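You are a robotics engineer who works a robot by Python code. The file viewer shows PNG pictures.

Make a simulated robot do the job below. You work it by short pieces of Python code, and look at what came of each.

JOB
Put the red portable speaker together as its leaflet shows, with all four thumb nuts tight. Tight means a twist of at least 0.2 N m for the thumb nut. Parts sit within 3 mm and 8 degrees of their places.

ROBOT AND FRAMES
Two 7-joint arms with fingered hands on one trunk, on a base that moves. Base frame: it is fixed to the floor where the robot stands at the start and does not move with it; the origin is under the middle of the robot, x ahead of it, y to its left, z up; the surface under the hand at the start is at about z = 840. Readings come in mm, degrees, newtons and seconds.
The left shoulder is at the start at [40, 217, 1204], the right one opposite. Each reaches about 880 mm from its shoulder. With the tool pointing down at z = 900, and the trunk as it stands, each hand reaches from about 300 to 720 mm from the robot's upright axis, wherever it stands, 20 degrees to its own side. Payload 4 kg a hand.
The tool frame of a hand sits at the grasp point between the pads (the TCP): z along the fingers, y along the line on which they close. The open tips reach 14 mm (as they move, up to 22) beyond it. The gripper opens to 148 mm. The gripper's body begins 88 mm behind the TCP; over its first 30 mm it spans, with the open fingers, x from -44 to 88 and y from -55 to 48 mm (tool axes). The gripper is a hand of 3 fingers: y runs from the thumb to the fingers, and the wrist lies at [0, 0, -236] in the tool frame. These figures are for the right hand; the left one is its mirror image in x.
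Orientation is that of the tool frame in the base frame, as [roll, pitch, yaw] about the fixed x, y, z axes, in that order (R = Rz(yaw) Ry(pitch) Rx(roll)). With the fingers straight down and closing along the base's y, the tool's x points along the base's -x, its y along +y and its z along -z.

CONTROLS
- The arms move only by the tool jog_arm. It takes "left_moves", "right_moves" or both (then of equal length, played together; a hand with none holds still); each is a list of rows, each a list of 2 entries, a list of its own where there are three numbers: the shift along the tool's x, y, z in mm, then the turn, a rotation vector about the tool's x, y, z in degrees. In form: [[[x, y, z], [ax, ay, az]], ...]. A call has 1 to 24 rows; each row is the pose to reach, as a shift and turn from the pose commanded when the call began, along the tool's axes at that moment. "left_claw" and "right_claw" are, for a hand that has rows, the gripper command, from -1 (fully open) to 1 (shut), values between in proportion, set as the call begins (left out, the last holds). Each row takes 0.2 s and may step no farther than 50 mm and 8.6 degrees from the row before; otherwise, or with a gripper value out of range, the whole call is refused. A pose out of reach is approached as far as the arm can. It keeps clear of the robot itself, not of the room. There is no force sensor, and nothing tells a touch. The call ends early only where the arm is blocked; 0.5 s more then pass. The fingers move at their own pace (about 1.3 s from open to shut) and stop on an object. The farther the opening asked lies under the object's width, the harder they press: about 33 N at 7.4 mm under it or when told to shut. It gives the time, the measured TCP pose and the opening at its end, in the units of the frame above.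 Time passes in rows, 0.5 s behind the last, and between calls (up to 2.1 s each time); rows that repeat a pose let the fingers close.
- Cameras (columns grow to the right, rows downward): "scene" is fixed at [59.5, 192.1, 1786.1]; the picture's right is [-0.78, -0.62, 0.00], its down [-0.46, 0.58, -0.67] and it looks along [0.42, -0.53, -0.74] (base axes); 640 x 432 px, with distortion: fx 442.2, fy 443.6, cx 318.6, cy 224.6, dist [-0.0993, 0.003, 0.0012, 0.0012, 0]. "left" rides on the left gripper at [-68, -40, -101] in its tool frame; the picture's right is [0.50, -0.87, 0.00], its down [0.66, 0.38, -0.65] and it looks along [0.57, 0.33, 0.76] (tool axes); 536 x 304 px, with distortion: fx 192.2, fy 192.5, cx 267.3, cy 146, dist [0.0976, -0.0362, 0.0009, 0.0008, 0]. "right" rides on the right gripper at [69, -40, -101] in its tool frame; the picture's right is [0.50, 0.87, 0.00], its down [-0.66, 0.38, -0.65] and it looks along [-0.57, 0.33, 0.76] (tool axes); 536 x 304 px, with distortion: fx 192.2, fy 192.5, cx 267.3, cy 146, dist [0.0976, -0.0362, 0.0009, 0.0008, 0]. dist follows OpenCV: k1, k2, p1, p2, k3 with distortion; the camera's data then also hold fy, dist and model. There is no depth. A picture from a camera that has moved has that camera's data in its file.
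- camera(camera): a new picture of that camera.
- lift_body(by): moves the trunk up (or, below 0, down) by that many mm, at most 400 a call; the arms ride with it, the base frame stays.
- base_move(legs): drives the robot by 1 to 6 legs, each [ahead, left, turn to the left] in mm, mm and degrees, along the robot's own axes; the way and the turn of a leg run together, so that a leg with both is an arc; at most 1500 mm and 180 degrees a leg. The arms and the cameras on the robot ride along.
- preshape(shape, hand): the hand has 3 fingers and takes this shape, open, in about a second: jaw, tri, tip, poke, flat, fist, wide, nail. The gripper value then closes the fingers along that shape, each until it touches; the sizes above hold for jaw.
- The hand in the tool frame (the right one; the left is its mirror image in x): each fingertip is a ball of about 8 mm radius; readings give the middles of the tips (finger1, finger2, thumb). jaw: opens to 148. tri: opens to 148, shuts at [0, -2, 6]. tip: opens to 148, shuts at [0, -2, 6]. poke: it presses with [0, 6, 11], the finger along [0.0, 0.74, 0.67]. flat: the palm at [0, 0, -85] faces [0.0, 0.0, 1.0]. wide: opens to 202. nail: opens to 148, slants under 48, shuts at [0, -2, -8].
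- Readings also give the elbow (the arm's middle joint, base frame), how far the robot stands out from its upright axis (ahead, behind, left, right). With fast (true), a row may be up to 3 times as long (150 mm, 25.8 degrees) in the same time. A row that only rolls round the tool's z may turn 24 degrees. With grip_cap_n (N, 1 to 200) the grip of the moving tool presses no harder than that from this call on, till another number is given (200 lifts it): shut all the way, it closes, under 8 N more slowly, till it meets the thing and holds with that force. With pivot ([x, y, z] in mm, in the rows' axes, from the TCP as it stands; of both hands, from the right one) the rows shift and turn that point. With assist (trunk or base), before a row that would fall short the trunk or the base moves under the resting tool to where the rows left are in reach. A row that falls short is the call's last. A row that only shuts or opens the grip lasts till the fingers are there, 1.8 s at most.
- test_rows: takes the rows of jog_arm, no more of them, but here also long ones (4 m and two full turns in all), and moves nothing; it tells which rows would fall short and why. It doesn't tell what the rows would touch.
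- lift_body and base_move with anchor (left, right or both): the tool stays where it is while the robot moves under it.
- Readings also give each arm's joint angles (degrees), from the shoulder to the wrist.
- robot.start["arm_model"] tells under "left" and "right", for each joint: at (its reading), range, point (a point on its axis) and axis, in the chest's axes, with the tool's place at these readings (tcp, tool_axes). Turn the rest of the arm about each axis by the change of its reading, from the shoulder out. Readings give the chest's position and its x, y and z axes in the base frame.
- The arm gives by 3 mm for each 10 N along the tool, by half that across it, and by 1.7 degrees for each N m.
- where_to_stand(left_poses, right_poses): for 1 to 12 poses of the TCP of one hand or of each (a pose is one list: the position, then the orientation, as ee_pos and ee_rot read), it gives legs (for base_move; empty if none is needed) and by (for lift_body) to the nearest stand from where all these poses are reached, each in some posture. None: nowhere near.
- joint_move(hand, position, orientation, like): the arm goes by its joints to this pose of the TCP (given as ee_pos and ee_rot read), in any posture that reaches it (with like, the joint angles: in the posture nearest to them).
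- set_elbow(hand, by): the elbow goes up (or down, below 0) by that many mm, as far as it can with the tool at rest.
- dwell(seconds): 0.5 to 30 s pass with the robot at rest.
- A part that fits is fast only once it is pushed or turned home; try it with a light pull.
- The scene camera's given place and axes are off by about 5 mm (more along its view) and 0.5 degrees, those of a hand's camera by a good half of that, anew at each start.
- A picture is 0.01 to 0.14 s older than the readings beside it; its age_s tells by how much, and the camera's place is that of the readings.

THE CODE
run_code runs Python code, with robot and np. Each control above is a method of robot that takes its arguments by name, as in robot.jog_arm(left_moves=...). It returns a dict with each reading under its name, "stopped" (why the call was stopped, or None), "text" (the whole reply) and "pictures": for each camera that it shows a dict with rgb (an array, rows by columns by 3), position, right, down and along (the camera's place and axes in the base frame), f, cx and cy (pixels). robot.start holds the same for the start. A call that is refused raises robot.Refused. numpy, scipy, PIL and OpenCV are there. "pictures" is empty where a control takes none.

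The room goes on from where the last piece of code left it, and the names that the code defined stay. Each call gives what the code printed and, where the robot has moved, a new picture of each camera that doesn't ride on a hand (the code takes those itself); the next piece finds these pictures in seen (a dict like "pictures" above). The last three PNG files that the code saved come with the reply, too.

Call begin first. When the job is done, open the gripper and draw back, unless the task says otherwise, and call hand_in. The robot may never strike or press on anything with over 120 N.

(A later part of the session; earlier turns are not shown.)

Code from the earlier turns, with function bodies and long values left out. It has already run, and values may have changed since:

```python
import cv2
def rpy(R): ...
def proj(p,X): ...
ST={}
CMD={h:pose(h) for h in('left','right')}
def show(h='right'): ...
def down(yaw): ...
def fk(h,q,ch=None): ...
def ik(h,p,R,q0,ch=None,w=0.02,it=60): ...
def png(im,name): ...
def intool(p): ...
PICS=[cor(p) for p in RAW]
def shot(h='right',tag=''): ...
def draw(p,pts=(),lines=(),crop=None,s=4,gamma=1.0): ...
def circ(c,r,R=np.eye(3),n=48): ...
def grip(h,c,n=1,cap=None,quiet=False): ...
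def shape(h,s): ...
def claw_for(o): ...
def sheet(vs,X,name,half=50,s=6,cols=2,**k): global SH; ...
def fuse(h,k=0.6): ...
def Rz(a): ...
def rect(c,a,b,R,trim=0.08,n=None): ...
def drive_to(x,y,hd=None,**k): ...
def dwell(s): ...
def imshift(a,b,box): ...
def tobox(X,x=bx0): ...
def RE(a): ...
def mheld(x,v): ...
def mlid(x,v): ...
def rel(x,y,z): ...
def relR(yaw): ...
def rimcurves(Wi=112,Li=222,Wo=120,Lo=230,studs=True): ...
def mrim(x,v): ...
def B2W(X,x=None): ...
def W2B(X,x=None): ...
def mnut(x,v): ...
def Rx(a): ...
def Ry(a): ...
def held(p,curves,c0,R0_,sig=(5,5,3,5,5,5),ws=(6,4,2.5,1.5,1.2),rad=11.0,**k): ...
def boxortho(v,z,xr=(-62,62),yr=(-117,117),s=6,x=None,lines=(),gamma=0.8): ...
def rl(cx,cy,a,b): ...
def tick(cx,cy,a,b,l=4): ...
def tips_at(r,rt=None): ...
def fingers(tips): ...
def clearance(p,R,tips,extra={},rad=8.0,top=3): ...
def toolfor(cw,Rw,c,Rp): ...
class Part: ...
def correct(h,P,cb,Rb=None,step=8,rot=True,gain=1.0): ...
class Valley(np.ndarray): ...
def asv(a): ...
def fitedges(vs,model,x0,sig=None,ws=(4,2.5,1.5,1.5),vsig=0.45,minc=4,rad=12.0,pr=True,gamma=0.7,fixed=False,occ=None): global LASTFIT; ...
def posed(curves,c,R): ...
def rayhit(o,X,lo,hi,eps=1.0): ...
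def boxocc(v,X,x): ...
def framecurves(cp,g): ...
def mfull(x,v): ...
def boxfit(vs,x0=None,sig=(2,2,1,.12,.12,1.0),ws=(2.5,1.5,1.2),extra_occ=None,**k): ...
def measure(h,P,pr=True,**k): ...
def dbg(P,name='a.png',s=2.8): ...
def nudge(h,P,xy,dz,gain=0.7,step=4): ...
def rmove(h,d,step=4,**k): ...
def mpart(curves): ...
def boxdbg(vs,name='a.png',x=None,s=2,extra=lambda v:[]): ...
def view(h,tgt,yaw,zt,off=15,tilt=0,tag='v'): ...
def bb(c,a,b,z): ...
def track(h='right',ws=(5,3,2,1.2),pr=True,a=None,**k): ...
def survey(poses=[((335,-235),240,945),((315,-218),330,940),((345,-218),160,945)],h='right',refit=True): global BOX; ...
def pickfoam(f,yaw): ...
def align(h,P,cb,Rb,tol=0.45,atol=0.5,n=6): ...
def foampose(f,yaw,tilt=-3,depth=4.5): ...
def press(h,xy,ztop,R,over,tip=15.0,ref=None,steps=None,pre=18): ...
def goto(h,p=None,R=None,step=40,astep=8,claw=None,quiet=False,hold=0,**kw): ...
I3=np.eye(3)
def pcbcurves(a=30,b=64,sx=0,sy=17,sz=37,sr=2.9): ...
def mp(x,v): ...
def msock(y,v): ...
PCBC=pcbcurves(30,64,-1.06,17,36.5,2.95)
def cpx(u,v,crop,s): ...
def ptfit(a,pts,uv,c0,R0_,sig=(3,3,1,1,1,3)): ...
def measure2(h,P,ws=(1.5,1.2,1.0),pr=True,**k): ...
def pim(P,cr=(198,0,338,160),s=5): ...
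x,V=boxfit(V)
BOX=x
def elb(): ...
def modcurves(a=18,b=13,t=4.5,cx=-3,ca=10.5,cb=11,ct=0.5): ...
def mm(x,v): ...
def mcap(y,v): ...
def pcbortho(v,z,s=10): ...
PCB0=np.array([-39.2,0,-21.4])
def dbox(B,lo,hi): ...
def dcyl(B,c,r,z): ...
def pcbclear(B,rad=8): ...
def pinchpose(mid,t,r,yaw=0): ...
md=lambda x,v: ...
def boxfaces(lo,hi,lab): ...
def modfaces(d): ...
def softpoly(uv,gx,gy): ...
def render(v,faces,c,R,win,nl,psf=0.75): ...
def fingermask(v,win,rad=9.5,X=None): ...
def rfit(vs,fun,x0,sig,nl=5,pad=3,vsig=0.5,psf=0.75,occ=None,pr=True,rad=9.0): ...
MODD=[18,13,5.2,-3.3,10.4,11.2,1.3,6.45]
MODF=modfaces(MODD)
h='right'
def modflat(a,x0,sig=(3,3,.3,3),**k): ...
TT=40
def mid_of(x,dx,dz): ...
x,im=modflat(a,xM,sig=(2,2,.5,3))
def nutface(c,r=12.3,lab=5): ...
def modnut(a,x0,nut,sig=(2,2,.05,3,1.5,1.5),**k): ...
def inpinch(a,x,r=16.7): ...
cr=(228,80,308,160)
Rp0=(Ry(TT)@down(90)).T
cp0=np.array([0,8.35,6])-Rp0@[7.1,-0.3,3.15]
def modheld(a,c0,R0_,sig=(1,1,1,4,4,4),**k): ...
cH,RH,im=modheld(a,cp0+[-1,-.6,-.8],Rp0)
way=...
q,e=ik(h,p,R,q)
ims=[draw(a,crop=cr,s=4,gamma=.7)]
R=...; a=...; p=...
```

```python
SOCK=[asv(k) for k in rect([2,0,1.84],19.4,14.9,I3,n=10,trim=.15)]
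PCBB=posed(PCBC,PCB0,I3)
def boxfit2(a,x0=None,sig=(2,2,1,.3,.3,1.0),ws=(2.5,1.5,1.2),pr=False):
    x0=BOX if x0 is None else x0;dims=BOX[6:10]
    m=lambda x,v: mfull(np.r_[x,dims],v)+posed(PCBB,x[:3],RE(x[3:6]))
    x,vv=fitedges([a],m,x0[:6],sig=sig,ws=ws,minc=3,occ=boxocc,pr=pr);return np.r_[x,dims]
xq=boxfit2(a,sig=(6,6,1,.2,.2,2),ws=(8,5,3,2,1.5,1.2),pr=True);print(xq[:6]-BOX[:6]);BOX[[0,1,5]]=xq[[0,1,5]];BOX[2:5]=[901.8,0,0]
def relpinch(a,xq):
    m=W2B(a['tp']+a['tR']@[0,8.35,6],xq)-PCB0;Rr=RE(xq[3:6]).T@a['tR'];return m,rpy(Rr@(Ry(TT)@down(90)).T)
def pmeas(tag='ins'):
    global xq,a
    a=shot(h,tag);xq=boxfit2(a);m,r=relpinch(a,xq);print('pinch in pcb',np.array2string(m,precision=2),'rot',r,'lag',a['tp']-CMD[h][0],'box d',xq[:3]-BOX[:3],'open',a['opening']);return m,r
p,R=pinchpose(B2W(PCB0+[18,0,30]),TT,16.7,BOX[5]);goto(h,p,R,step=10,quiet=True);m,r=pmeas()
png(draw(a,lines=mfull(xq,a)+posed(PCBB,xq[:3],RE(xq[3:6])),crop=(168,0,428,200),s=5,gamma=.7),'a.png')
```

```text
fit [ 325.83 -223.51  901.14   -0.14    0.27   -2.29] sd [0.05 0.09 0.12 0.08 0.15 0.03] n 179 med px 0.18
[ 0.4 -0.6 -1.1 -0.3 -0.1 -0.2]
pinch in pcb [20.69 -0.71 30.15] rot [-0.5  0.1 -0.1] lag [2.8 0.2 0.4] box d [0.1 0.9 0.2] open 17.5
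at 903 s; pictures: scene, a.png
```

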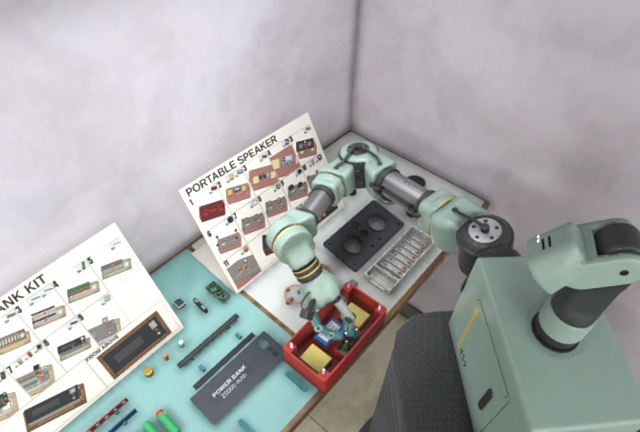

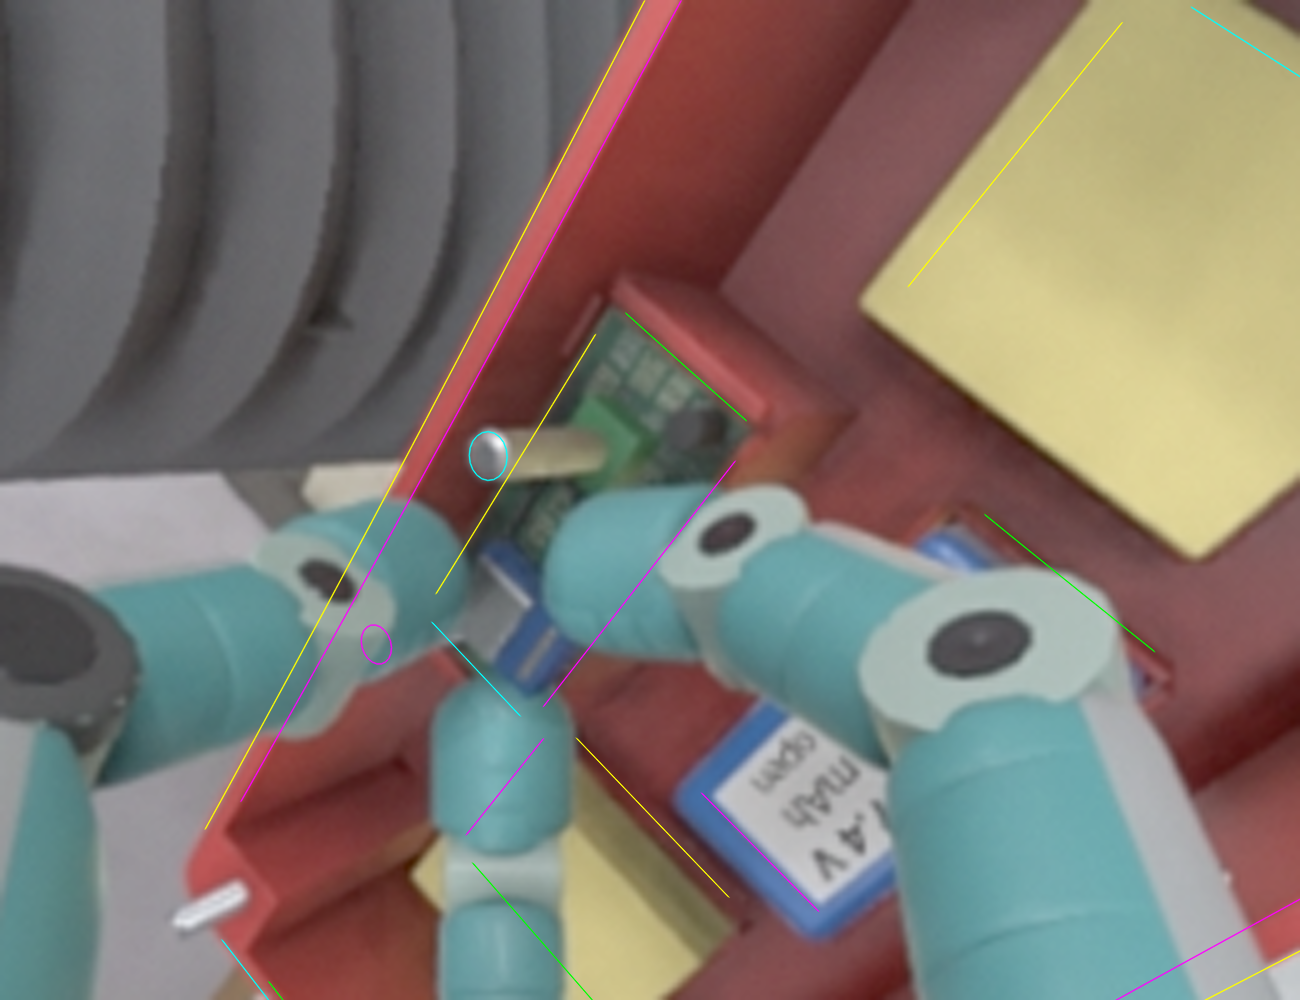

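```python
fuse(h,0.8)
def pmove(want,gain=1.0,step=4,tol=8):
    global m,r
    goto(h,CMD[h][0]+Rz(BOX[5])@(gain*(np.array(want)-m)),step=step,quiet=True,tol=tol);m,r=pmeas()
    return draw(a,lines=posed(posed(SOCK,PCB0,I3),xq[:3],RE(xq[3:6])),crop=(228,70,318,160),s=6,gamma=.7)
ims=[pmove([14.5,-0.3,19]),pmove([12,-0.3,15])]
png(np.hstack(ims),'a.png')
```

```text
pinch in pcb [15.28  2.28 19.85] rot [-0.2  0.7 -0.2] lag [ 1.1  0.4 -0. ] box d [-0.3 -1.2 -0.5] open 17.5
pinch in pcb [12.02 -0.61 14.38] rot [-0.1  0.8 -0.3] lag [ 0.7  0.8 -0.2] box d [-0.8 -0.4  0. ] open 17.5
at 905 s; pictures: scene, a.png
```

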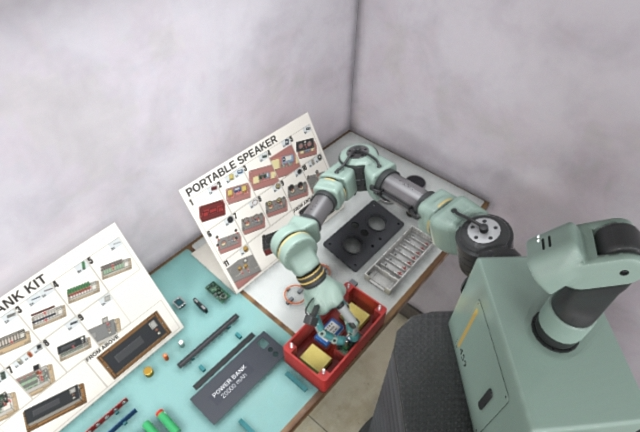

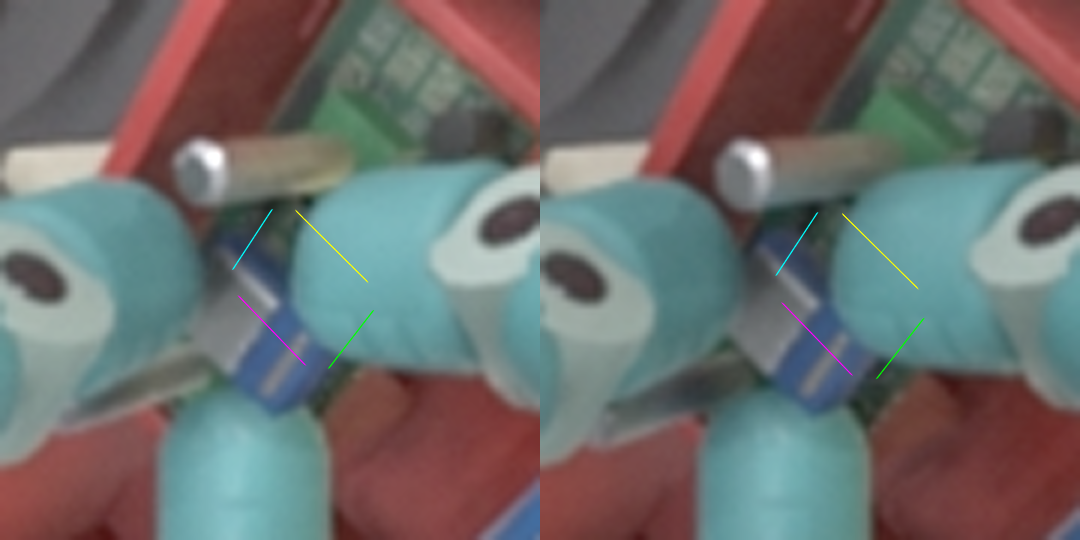

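```python
ims=[pmove([11.5,-0.3,12.5],gain=0.8)];print(a['tips'].tolist())
ims.append(pmove([11.3,-0.3,11],gain=0.8));print(a['tips'].tolist())
png(np.hstack(ims),'a.png')
```

```text
pinch in pcb [11.77 -2.42 13.62] rot [-0.4  0.1 -0.1] lag [ 1.  -0.6  0.8] box d [-0.4  0.1 -0.1] open 17.6
[[12.2, 6.9, 4.7], [-13.7, 7.7, 5.0], [-0.4, -14.8, 4.9]]
pinch in pcb [12.45 -2.55 12.08] rot [-0.4 -0.1 -0.2] lag [ 2.5 -2.2  1.8] box d [0.1 0.3 0.3] open 17.7
[[12.9, 5.9, 5.1], [-13.6, 6.0, 4.1], [-0.4, -14.8, 4.9]]
at 906 s; pictures: scene, a.png
```

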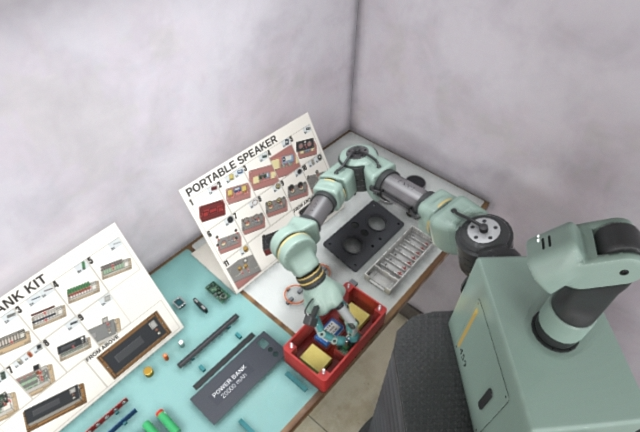

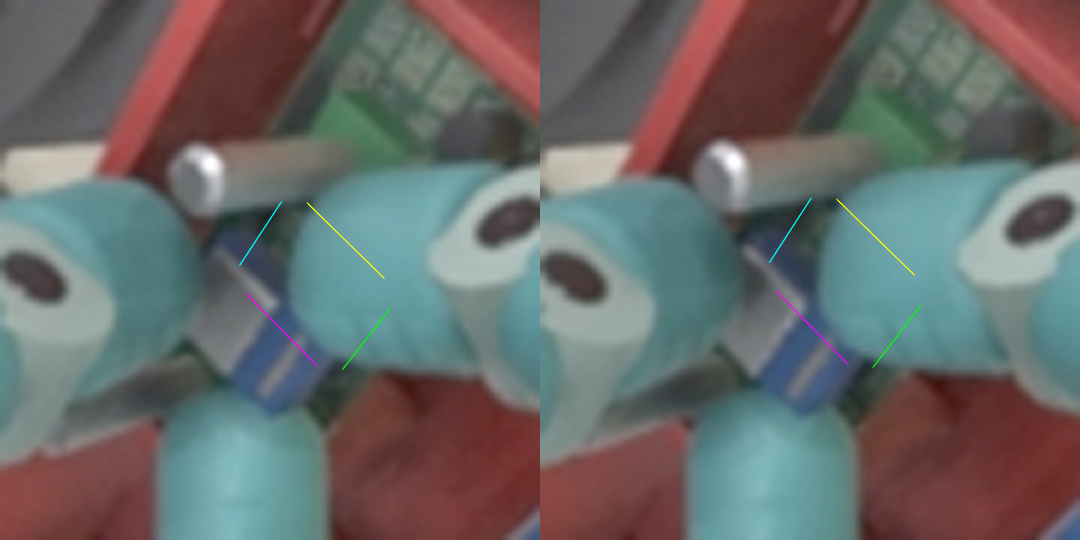

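```python
ims=[]
goto(h,CMD[h][0]+Rz(BOX[5])@[4.5,-1.5,4],step=4,quiet=True);m,r=pmeas();print(a['tips'].tolist())
ims.append(pmove([14.5,-0.2,13],gain=0.8));print(a['tips'].tolist())
ims.append(pmove([14.5,-0.2,11.5],gain=0.8));print(a['tips'].tolist())
png(np.hstack(ims),'a.png')
```

```text
pinch in pcb [14.39 -2.3  14.97] rot [-0.4  0.  -0.1] lag [-0.3 -0.1  0.4] box d [-0.2  0.6 -0. ] open 16.7
[[12.2, 6.2, 5.2], [-13.8, 7.2, 5.4], [-0.4, -14.8, 4.9]]
pinch in pcb [15.12  0.44 12.91] rot [-0.8 -0.  -0. ] lag [-0.2 -0.4 -0.7] box d [-0.8 -0.7 -0.6] open 15.4
[[13.5, 8.8, 5.8], [-14.5, 8.0, 6.3], [0.2, -16.3, 6.0]]
pinch in pcb [14.97  1.35 11.55] rot [-0.2  0.6 -0.3] lag [ 0.5  0.7 -0.7] box d [-0.6 -0.9 -0.1] open 15.4
[[13.5, 8.8, 5.8], [-14.5, 8.0, 6.3], [0.2, -16.3, 6.0]]
at 908 s; pictures: scene, a.png
```

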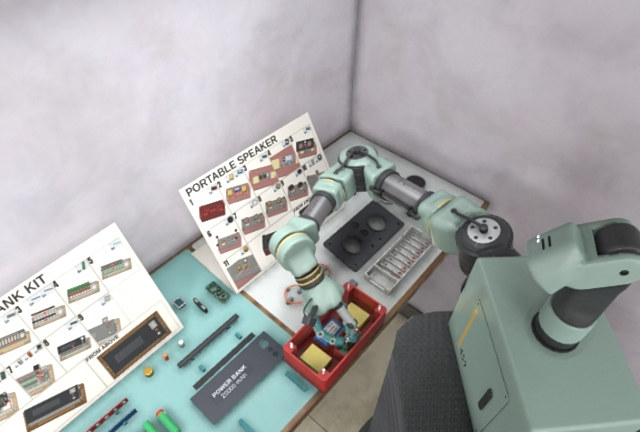

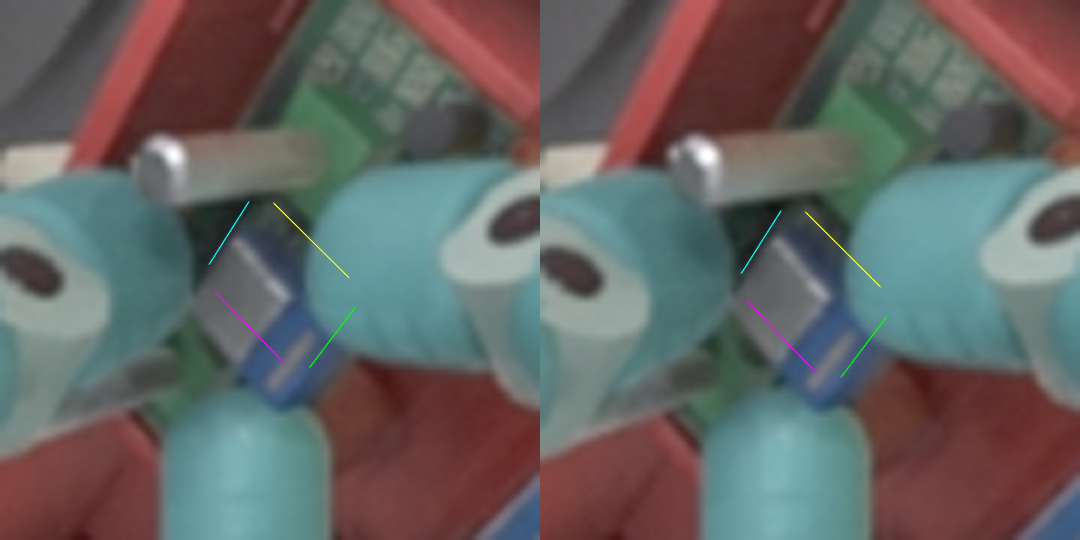

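```python
def modpts(d=MODD):
    a_,b_,t,cx,ca,cb,ct,gx=d
    return dict(canFL=[cx-ca/2,cb/2,t+ct],canBL=[cx+ca/2,cb/2,t+ct],canBR=[cx+ca/2,-cb/2,t+ct],canFR=[cx-ca/2,-cb/2,t+ct],gL=[gx,4.8,t],gR=[gx,-4.8,t],tBR=[a_/2,-b_/2,t])
cr2=(248,95,298,145)
png(np.hstack([draw(PICS[[p['id'] for p in PICS if p['tag']=='pinch'][2]],crop=cr2,s=16,gamma=.7),draw(a,crop=cr2,s=16,gamma=.6)]),'a.png')
def modheld2(a,c0,R0_,**k):
    # parameters in the module's own axes; the sideways place is fixed by the two fingers
    def fun(y):
        R=R0_@RE(y[3:6]);piv=np.array([7.1,0,3.1]);return MODF,c0+R0_@(piv+y[:3])-R@piv,R
    y,im=rfit([intool(a)],fun,np.zeros(6),sig=(1,.05,1,5,5,5),rad=8,pad=1,**k);_,c,R=fun(y);return c,R,im
cp1=np.array([-0.4,8.35,6])-Rp0@[7.1,0,3.15]
cH,RH,im=modheld2(a,cp1,Rp0);png(im,'b.png')
def modinpcb(a,xq,c,R): return W2B(a['tp']+a['tR']@c,xq)-PCB0,rpy(RE(xq[3:6]).T@a['tR']@R)
print(modinpcb(a,xq,cH,RH))
```

```text
rfit [-1.3   0.02 -1.48  3.06 -6.07 -2.32] sd [0.07 0.05 0.18 0.75 0.65 0.51] rms 8.6
(array([6.9, 1.4, 6.3]), array([ 2.8, -5.4, -2.6]))
at 908 s; pictures: a.png, b.png
```

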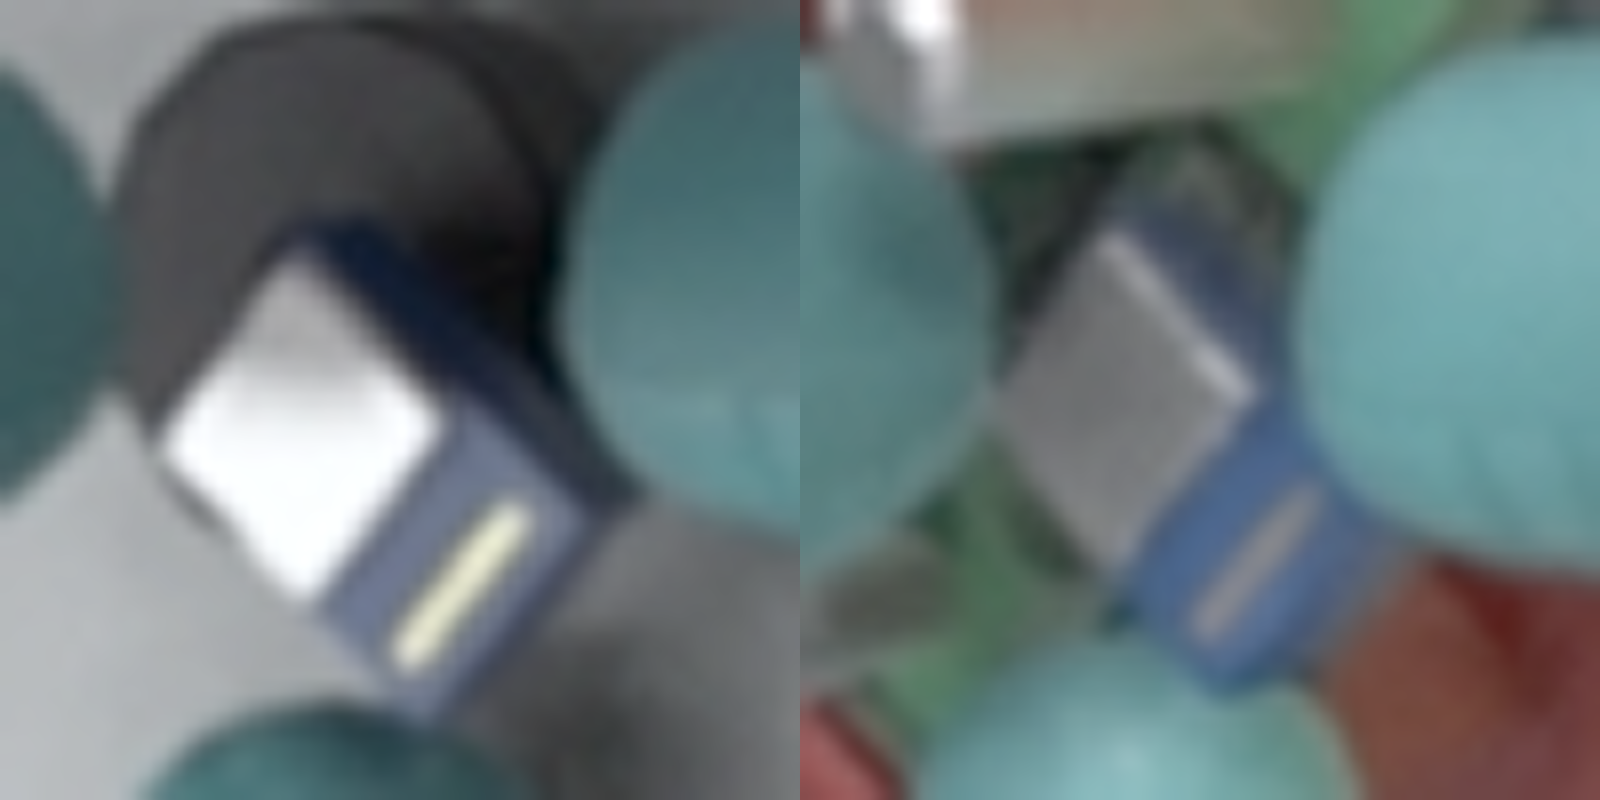

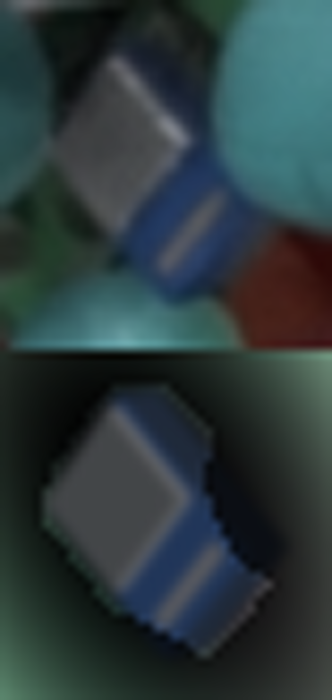

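```python
def mmeas():
    global cH,RH,mc,mr,m,r
    m,r=pmeas();cH,RH,im=modheld2(a,cp1,Rp0,pr=False);mc,mr=modinpcb(a,xq,cH,RH);print('   module',np.array2string(mc,precision=2),mr,'nose',mc+RE(mr)@[-9,0,0],a['tips'].tolist())
    return draw(a,lines=posed(posed(SOCK,PCB0,I3),xq[:3],RE(xq[3:6])),crop=(228,70,318,160),s=6,gamma=.7)
def mmove(d,dyaw=0):
    p,R=CMD[h];piv=p+R@[0,8.35,6];R2=Rz(dyaw)@R
    goto(h,piv+Rz(BOX[5])@np.array(d,float)-R2@[0,8.35,6],R2,step=1.5,quiet=True);return mmeas()
ims=[mmove([-1.6,-1.2,0],1.5)]
png(np.hstack(ims),'a.png')
```

```text
pinch in pcb [13.86 -1.96 12.14] rot [-0.2 -0.7  1.2] lag [ 0.8  0.6 -0. ] box d [-0.5  1.1 -0.4] open 15.3
   module [ 5.93 -2.03  6.  ] [ 2.5 -6.8 -1.9] nose [-3.  -1.7  4.9] [[14.1, 9.5, 6.4], [-14.5, 8.0, 6.3], [0.2, -16.3, 6.0]]
at 909 s; pictures: scene, a.png
```

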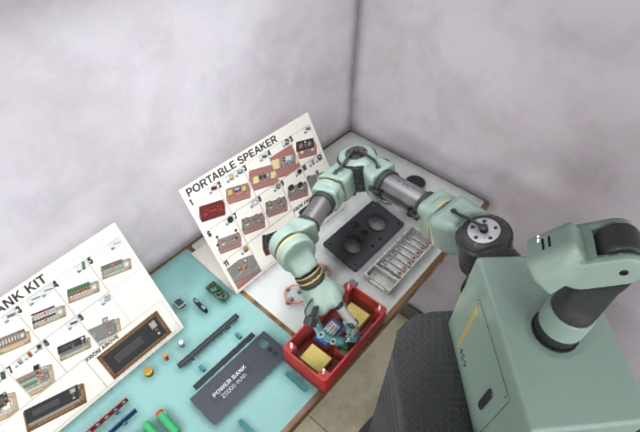

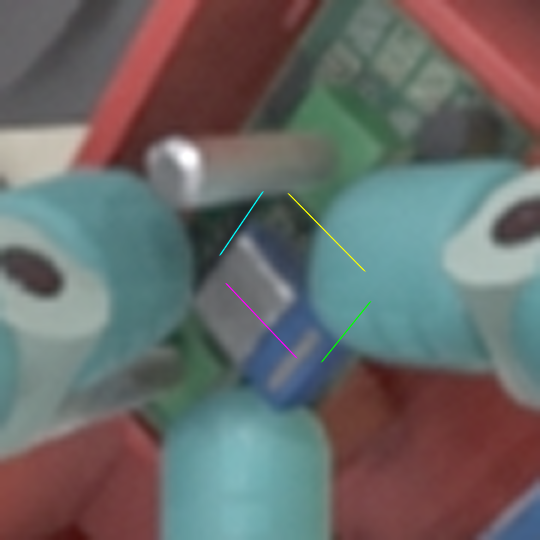

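```python
ims=[mmove([-0.7,1.2,-0.3],0.5)]
png(np.hstack(ims),'a.png')
```

```text
pinch in pcb [13.49 -1.12 11.95] rot [-0.3 -0.7  1.5] lag [1.4 0.4 0.3] box d [-0.2  1.3 -0.2] open 15.7
   module [ 6.08 -0.82  6.31] [ 5.  -7.1 -3.8] nose [-2.8 -0.2  5.2] [[14.1, 9.5, 6.4], [-14.5, 8.0, 6.3], [0.2, -16.3, 6.0]]
at 910 s; pictures: scene, a.png
```

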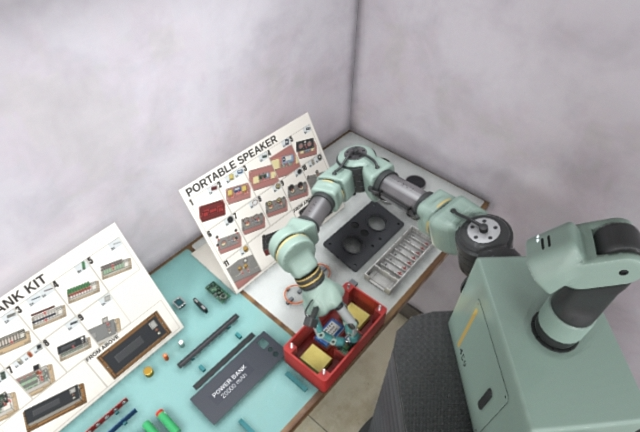

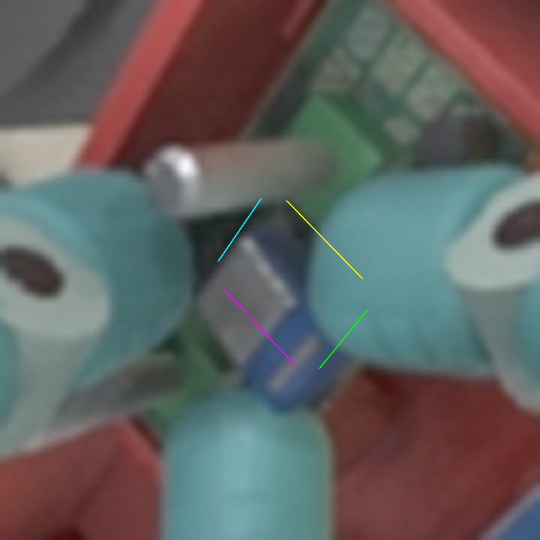

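```python
ims=[mmove([1.8,0.3,-1.5],0)]
png(np.hstack(ims),'a.png')
```

```text
pinch in pcb [15.47 -1.63 10.26] rot [-0.2 -0.4  1.6] lag [ 1.5 -0.5 -0.1] box d [-0.3  1.1 -0.2] open 15.3
   module [ 7.97 -3.37  4.55] [ -9.  -14.8   7.7] nose [-0.6 -4.5  2.3] [[14.4, 7.3, 6.0], [-14.5, 8.0, 6.3], [0.2, -16.3, 6.0]]
at 911 s; pictures: scene, a.png
```

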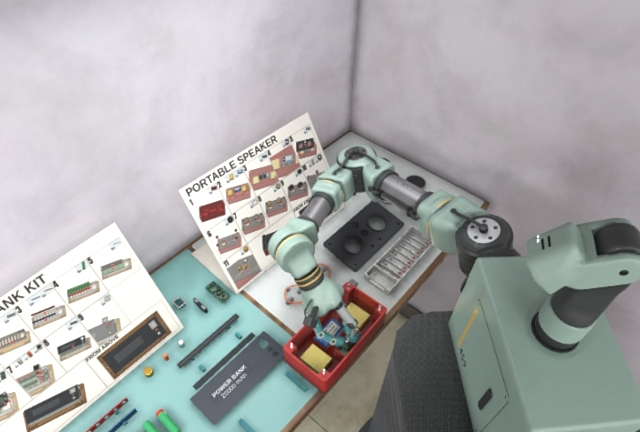

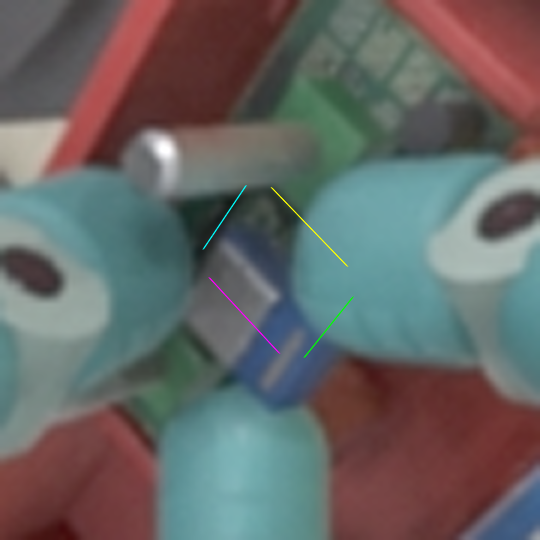

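```python
ims=[mmove([0,0.5,3],0)]
png(np.hstack(ims),'a.png')
```

```text
pinch in pcb [14.22 -0.62 12.88] rot [-0.2 -0.6  1.7] lag [ 1.   0.1 -0.2] box d [ 0.5  1.1 -0.1] open 15.6
   module [ 6.32 -0.9   7.97] [ 2.6 -8.6 -0. ] nose [-2.6 -0.9  6.6] [[13.9, 7.7, 5.7], [-14.5, 8.0, 6.3], [0.2, -16.3, 6.0]]
at 912 s; pictures: scene, a.png
```

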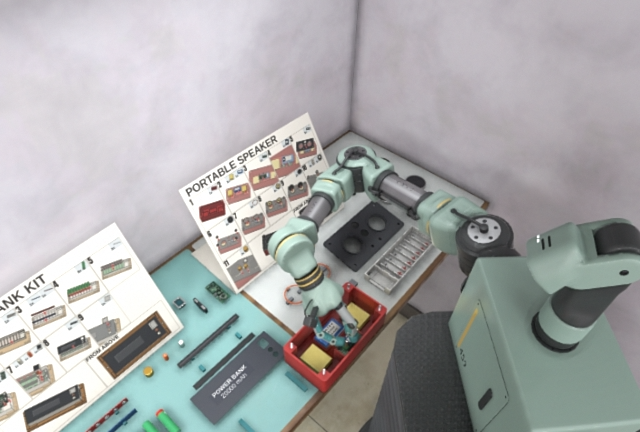

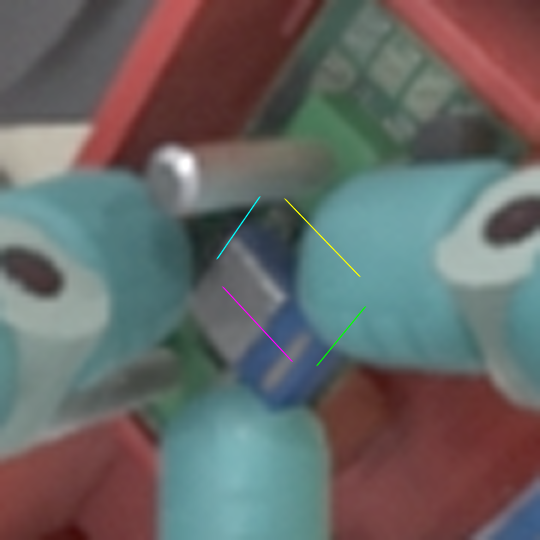

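```python
ims=[mmove([-1.6,0.6,1.8],0)]
png(np.hstack(ims),'a.png')
```

```text
pinch in pcb [13.43 -0.29 14.15] rot [-0.2 -0.5  1.7] lag [ 1.2 -0.2 -0.7] box d [-0.2  1.2  0. ] open 15.2
   module [ 5.77 -0.68  8.41] [ 4.5 -9.5  1.9] nose [-3.1 -1.   6.9] [[13.9, 7.7, 5.7], [-14.1, 8.6, 5.6], [0.2, -16.3, 6.0]]
at 912 s; pictures: scene, a.png
```

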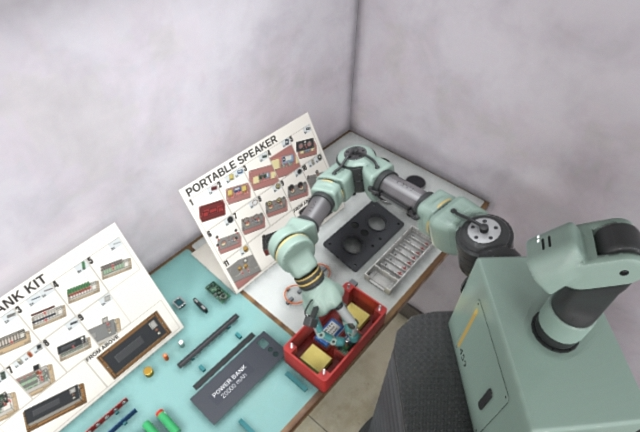

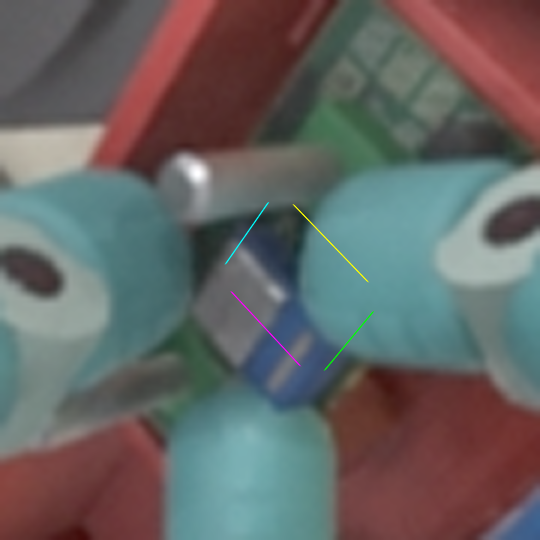

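```python
ims=[mmove([-1.2,0.6,0.3],-1)]
png(np.hstack(ims),'a.png')
```

```text
pinch in pcb [11.47 -0.08 15.29] rot [-0.2 -0.9  0.9] lag [-0.2 -0.6  0.4] box d [-0.8  1.2  0. ] open 15.5
   module [ 3.93 -0.3  10.57] [ 2.4 -9.8 -0.3] nose [-4.9 -0.3  9. ] [[13.9, 7.7, 5.7], [-13.5, 7.8, 6.0], [0.2, -16.3, 6.0]]
at 913 s; pictures: scene, a.png
```

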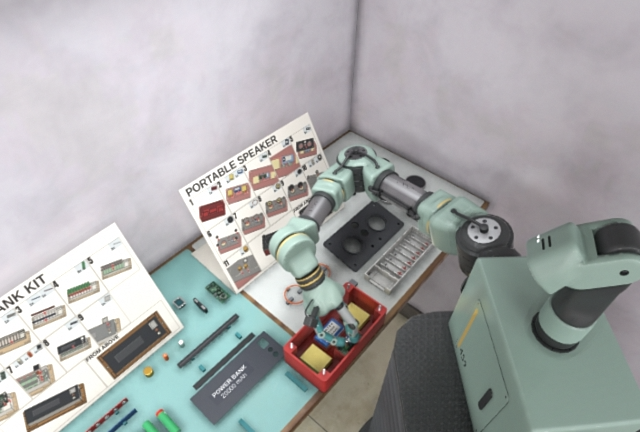

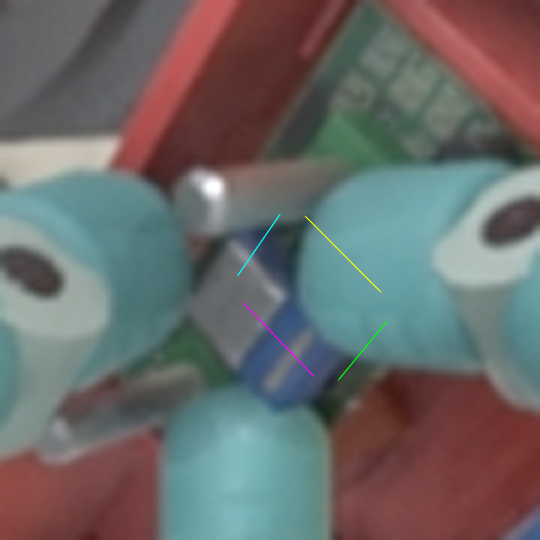

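```python
grip(h,claw_for(20.5),n=4,cap=2)
m,r=pmeas();i1=draw(a,lines=posed(posed(SOCK,PCB0,I3),xq[:3],RE(xq[3:6])),crop=(228,70,318,160),s=8,gamma=.7)
png(np.hstack([i1,draw(a,crop=(228,70,318,160),s=8,gamma=.7)]),'a.png')
```

```text
right jaw claw 0.723 open 19.4 [[15.9, 8.3, 5.6], [-16.3, 9.0, 5.7], [0.1, -18.3, 5.9]]
pinch in pcb [11.97  0.22 15.21] rot [-0.3 -0.5  1. ] lag [ 0.1 -0.6  0.2] box d [-1.1  0.9  0. ] open 19.4
at 914 s; pictures: scene, a.png
```

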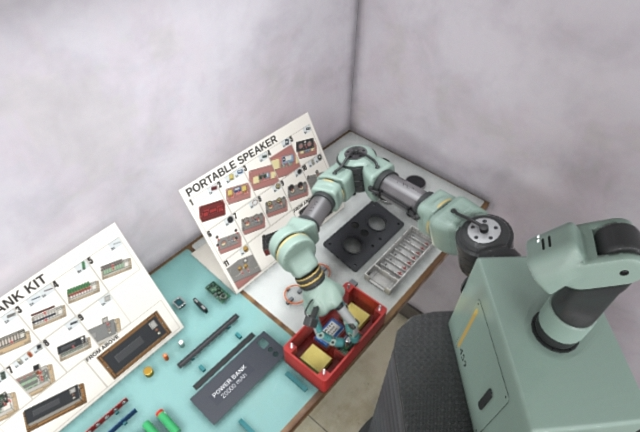

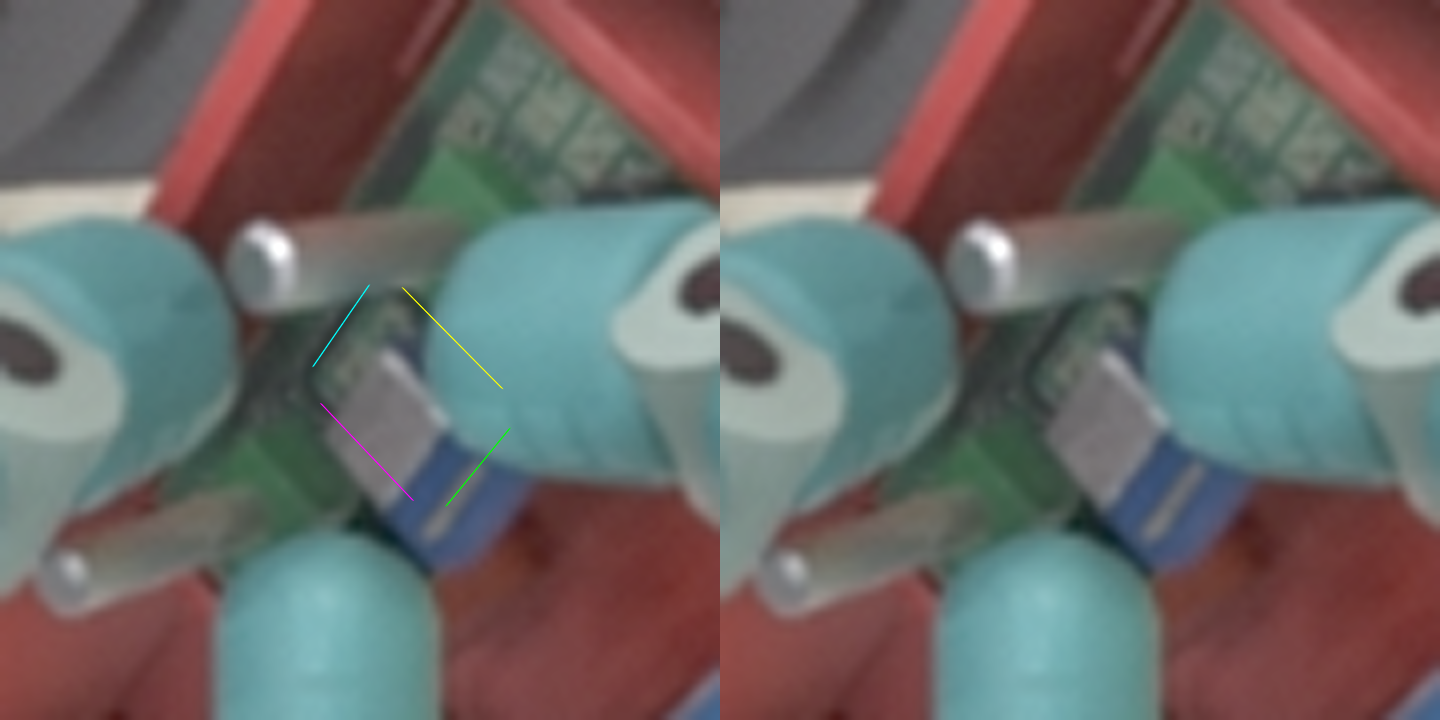

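```python
goto(h,CMD[h][0]+Rz(BOX[5])@[1.5,0,5],step=2,quiet=True);goto(h,CMD[h][0]+Rz(BOX[5])@[3,0,45],step=8,quiet=True)
a=shot(h,'mod2');A1=a
goto(h,B2W([-20,0,70]),down(447.8),step=10,astep=6,quiet=True);grip(h,-1,n=2,cap=10)
V=[view(h,B2W([-33,0,0])[:2],yaw,932,off,tag='mod2') for yaw,off in [(420,15),(330,5),(240,15)]]
x,V=boxfit(V);print(x[:6]-BOX[:6]);BOX=x
sheet(V,B2W(PCB0+[6,0,3]),'a.png',half=30,s=9,cols=3,gamma=.7)
```

```text
>> ['right hand out of reach, approached as far as the arm can: row 7 (row 7: joint 4 at its end (1 is at the shoulder); short by 2.0 mm and 3.0 degrees)']
!! STOP/SHORT None err [ 1.7  2.1 -0.7] [ 0.   2.9 -0.2]
t=918.8 right pos [ 307.5 -220.6  971.1] rot [-177.1    0.1   87.6] open 19.3 q [  97.   50.  -84.  144. -112.  111.  -79.] elb [ 489. -441. 1186.] stopped None
Traceback (most recent call last):
  File "code177", line 3, in <module>
    goto(h,B2W([-20,0,70]),down(447.8),step=10,astep=6,quiet=True);grip(h,-1,n=2,cap=10)
    ~~~~^^^^^^^^^^^^^^^^^^^^^^^^^^^^^^^^^^^^^^^^^^^^^^^^^^^^^^^^^^
  File "code107", line 11, in goto
    return play(h,ps+[ps[-1]]*hold,claw,quiet,**kw)
  File "code14", line 16, in play
    raise RuntimeError('move fell short')
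RuntimeError: move fell short
at 919 s; pictures: scene
```

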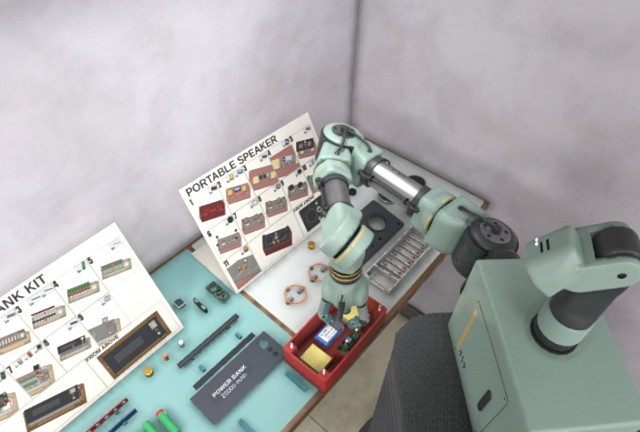

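```python
drive_to(-80,-160,-1.8);show('right');show('left')
goto(h,[300,-230,975],down(400),quiet=True);grip(h,-1,n=2,cap=10)
V=[view(h,B2W([-33,0,0])[:2],yaw,932,off,tag='mod2') for yaw,off in [(380,10),(320,0),(240,15)]]
x,_=boxfit(V[:1],sig=(6,6,1,.1,.1,2),ws=(8,5,3,2),pr=False);x[2:5]=BOX[2:5]
x,V=boxfit(V,x0=x);print(x[:6]-BOX[:6]);BOX=x
sheet(V,B2W(PCB0+[6,0,3]),'a.png',half=30,s=9,cols=3,gamma=.7)
```

```text
base [-80.9, -156.6, -1.1] stands [487.0, 276.0, 573.0, 542.0] None []
t=922.0 right pos [ 211.5 -353.4  970.8] rot [-177.     0.    46.9] open 19.3 q [  97.   50.  -84.  144. -112.  111.  -79.] elb [ 209. -640. 1183.] stopped None
t=922.0 left pos [ 322.   105.7 1040.2] rot [-179.8    0.   -69.1] open 147.9 q [ 128.   55. -115.  120. -101.  104.   50.] elb [ 158.  334. 1286.] stopped None
right jaw claw -1 open 147.5 [[70.6, 41.0, 6.0], [-71.4, 40.5, 6.7], [0.1, -82.7, 6.5]]
389 [ 334. -172. 1033.] [  91.   25.  -88.  125. -125.  112.  -48.]
390 [ 368. -235. 1033.] [  83.   23.  -79.  123. -135.  125.    4.]
391 [ 293. -283. 1034.] [  80.   20.  -75.  122. -141.  132.   81.]
fit [ 324.53 -223.08  901.7     0.09    0.01   -2.12] sd [0.26 0.27 0.26 0.05 0.08 0.03] n 395 med px 0.17
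[-1.3  0.4 -0.1  0.1  0.   0.2]
at 932 s; pictures: scene, a.png
```

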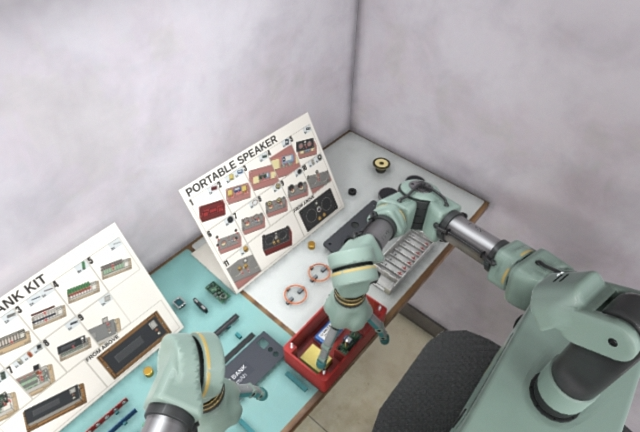

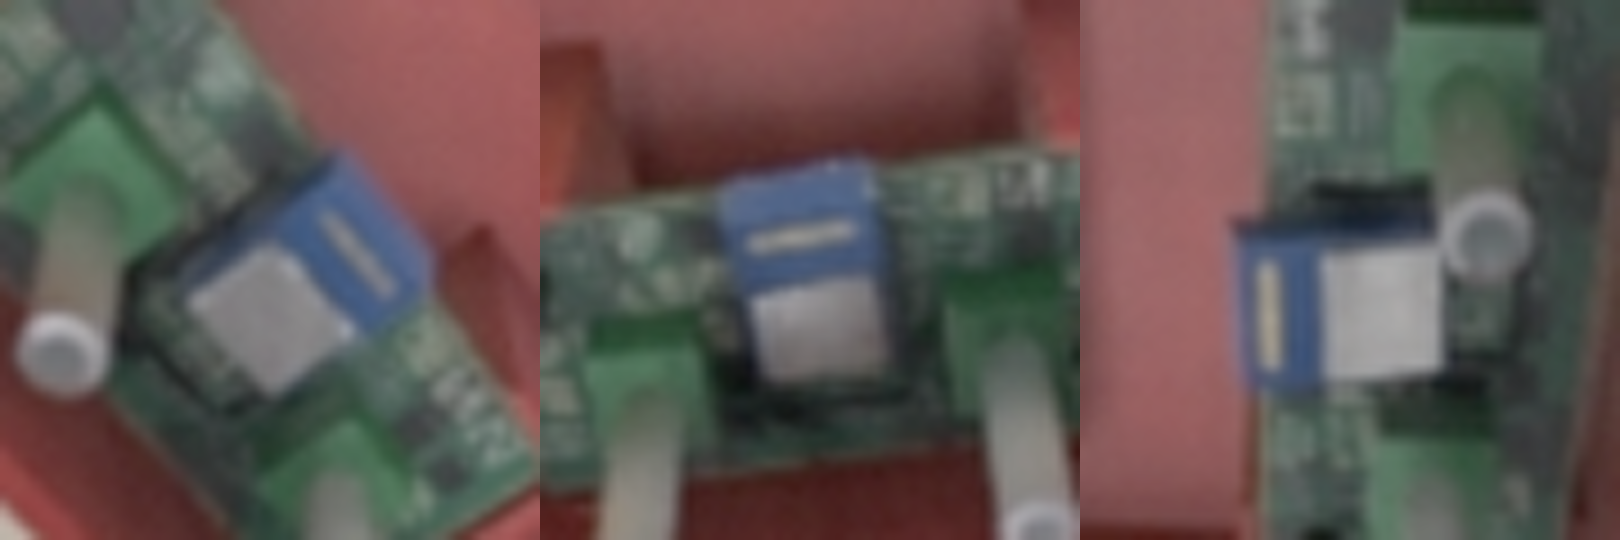

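```python
def shaftocc(v,win):
    x0,y0,x1,y1=win;m=np.zeros((y1-y0,x1-x0),np.uint8)
    for sy in (17,-17):
        X=np.vstack([circ(PCB0+[-1,sy,z],3.8,n=12) for z in (7,36.5)]);uv=proj(v,B2W(X))-[x0,y0]
        if np.linalg.norm(B2W(PCB0+[-1,sy,20])-v['position'])<np.linalg.norm(B2W(PCB0+[2,0,5])-v['position']):
            cv2.fillConvexPoly(m,cv2.convexHull(np.round(uv).astype(np.int32)),1)
    return m>0
def modpcb(V,x0,sig=(3,2,2,5,8,5),**k):
    return rfit(V,lambda y:(MODF,B2W(PCB0+y[:3]),RE(BOX[3:6])@RE(y[3:6])),x0,sig=sig,pad=1,vsig=0.1,occ=shaftocc,**k)
xp,_=fitedges(V,mpart(PCBC),[*PCB0,0,0,0],sig=(2,2,2,2,2,2),ws=(2,1.5,1.2),fixed=True,occ=lambda v,X,x:boxocc(v,X,BOX))
y,im=modpcb(V,[8,0,2,0,-12,0]);png(im,'a.png')
```

```text
fit [-39.12   0.18 -20.87  -0.08   0.21   0.05] sd [0.07 0.19 0.09 0.3  0.12 0.16] n 167 med px 0.29
rfit [  9.18   0.72   4.09   1.47 -11.82   1.9 ] sd [0.06 0.07 0.14 0.44 0.28 0.2 ] rms 9.8
at 932 s; pictures: a.png
```

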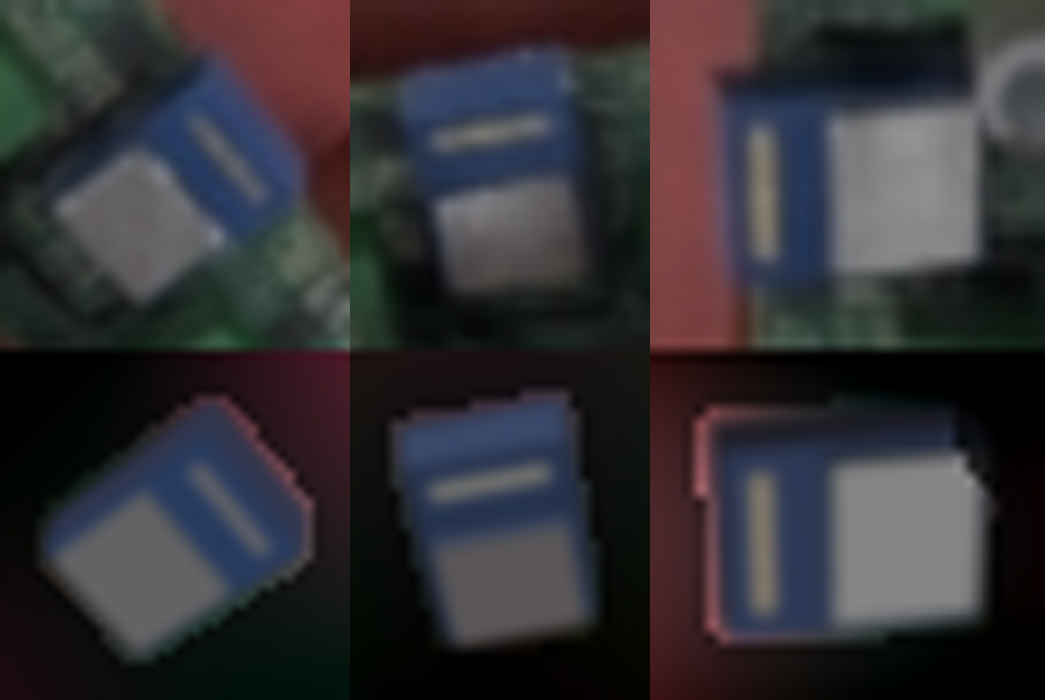

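```python
yM=y.copy()
goto(h,B2W([-10,0,70]),down(270+BOX[5]),quiet=True);shape(h,'poke');print(ST['right_fingertips'],ST['right_opening'])
a=shot(h);png(draw(a,s=2.5,gamma=.7),'a.png')
```

```text
[[15.2, 8.6, -29.8], [-14.1, 8.5, -31.7], [0.4, 4.5, 4.8]] 0.0
at 935 s; pictures: scene, a.png
```

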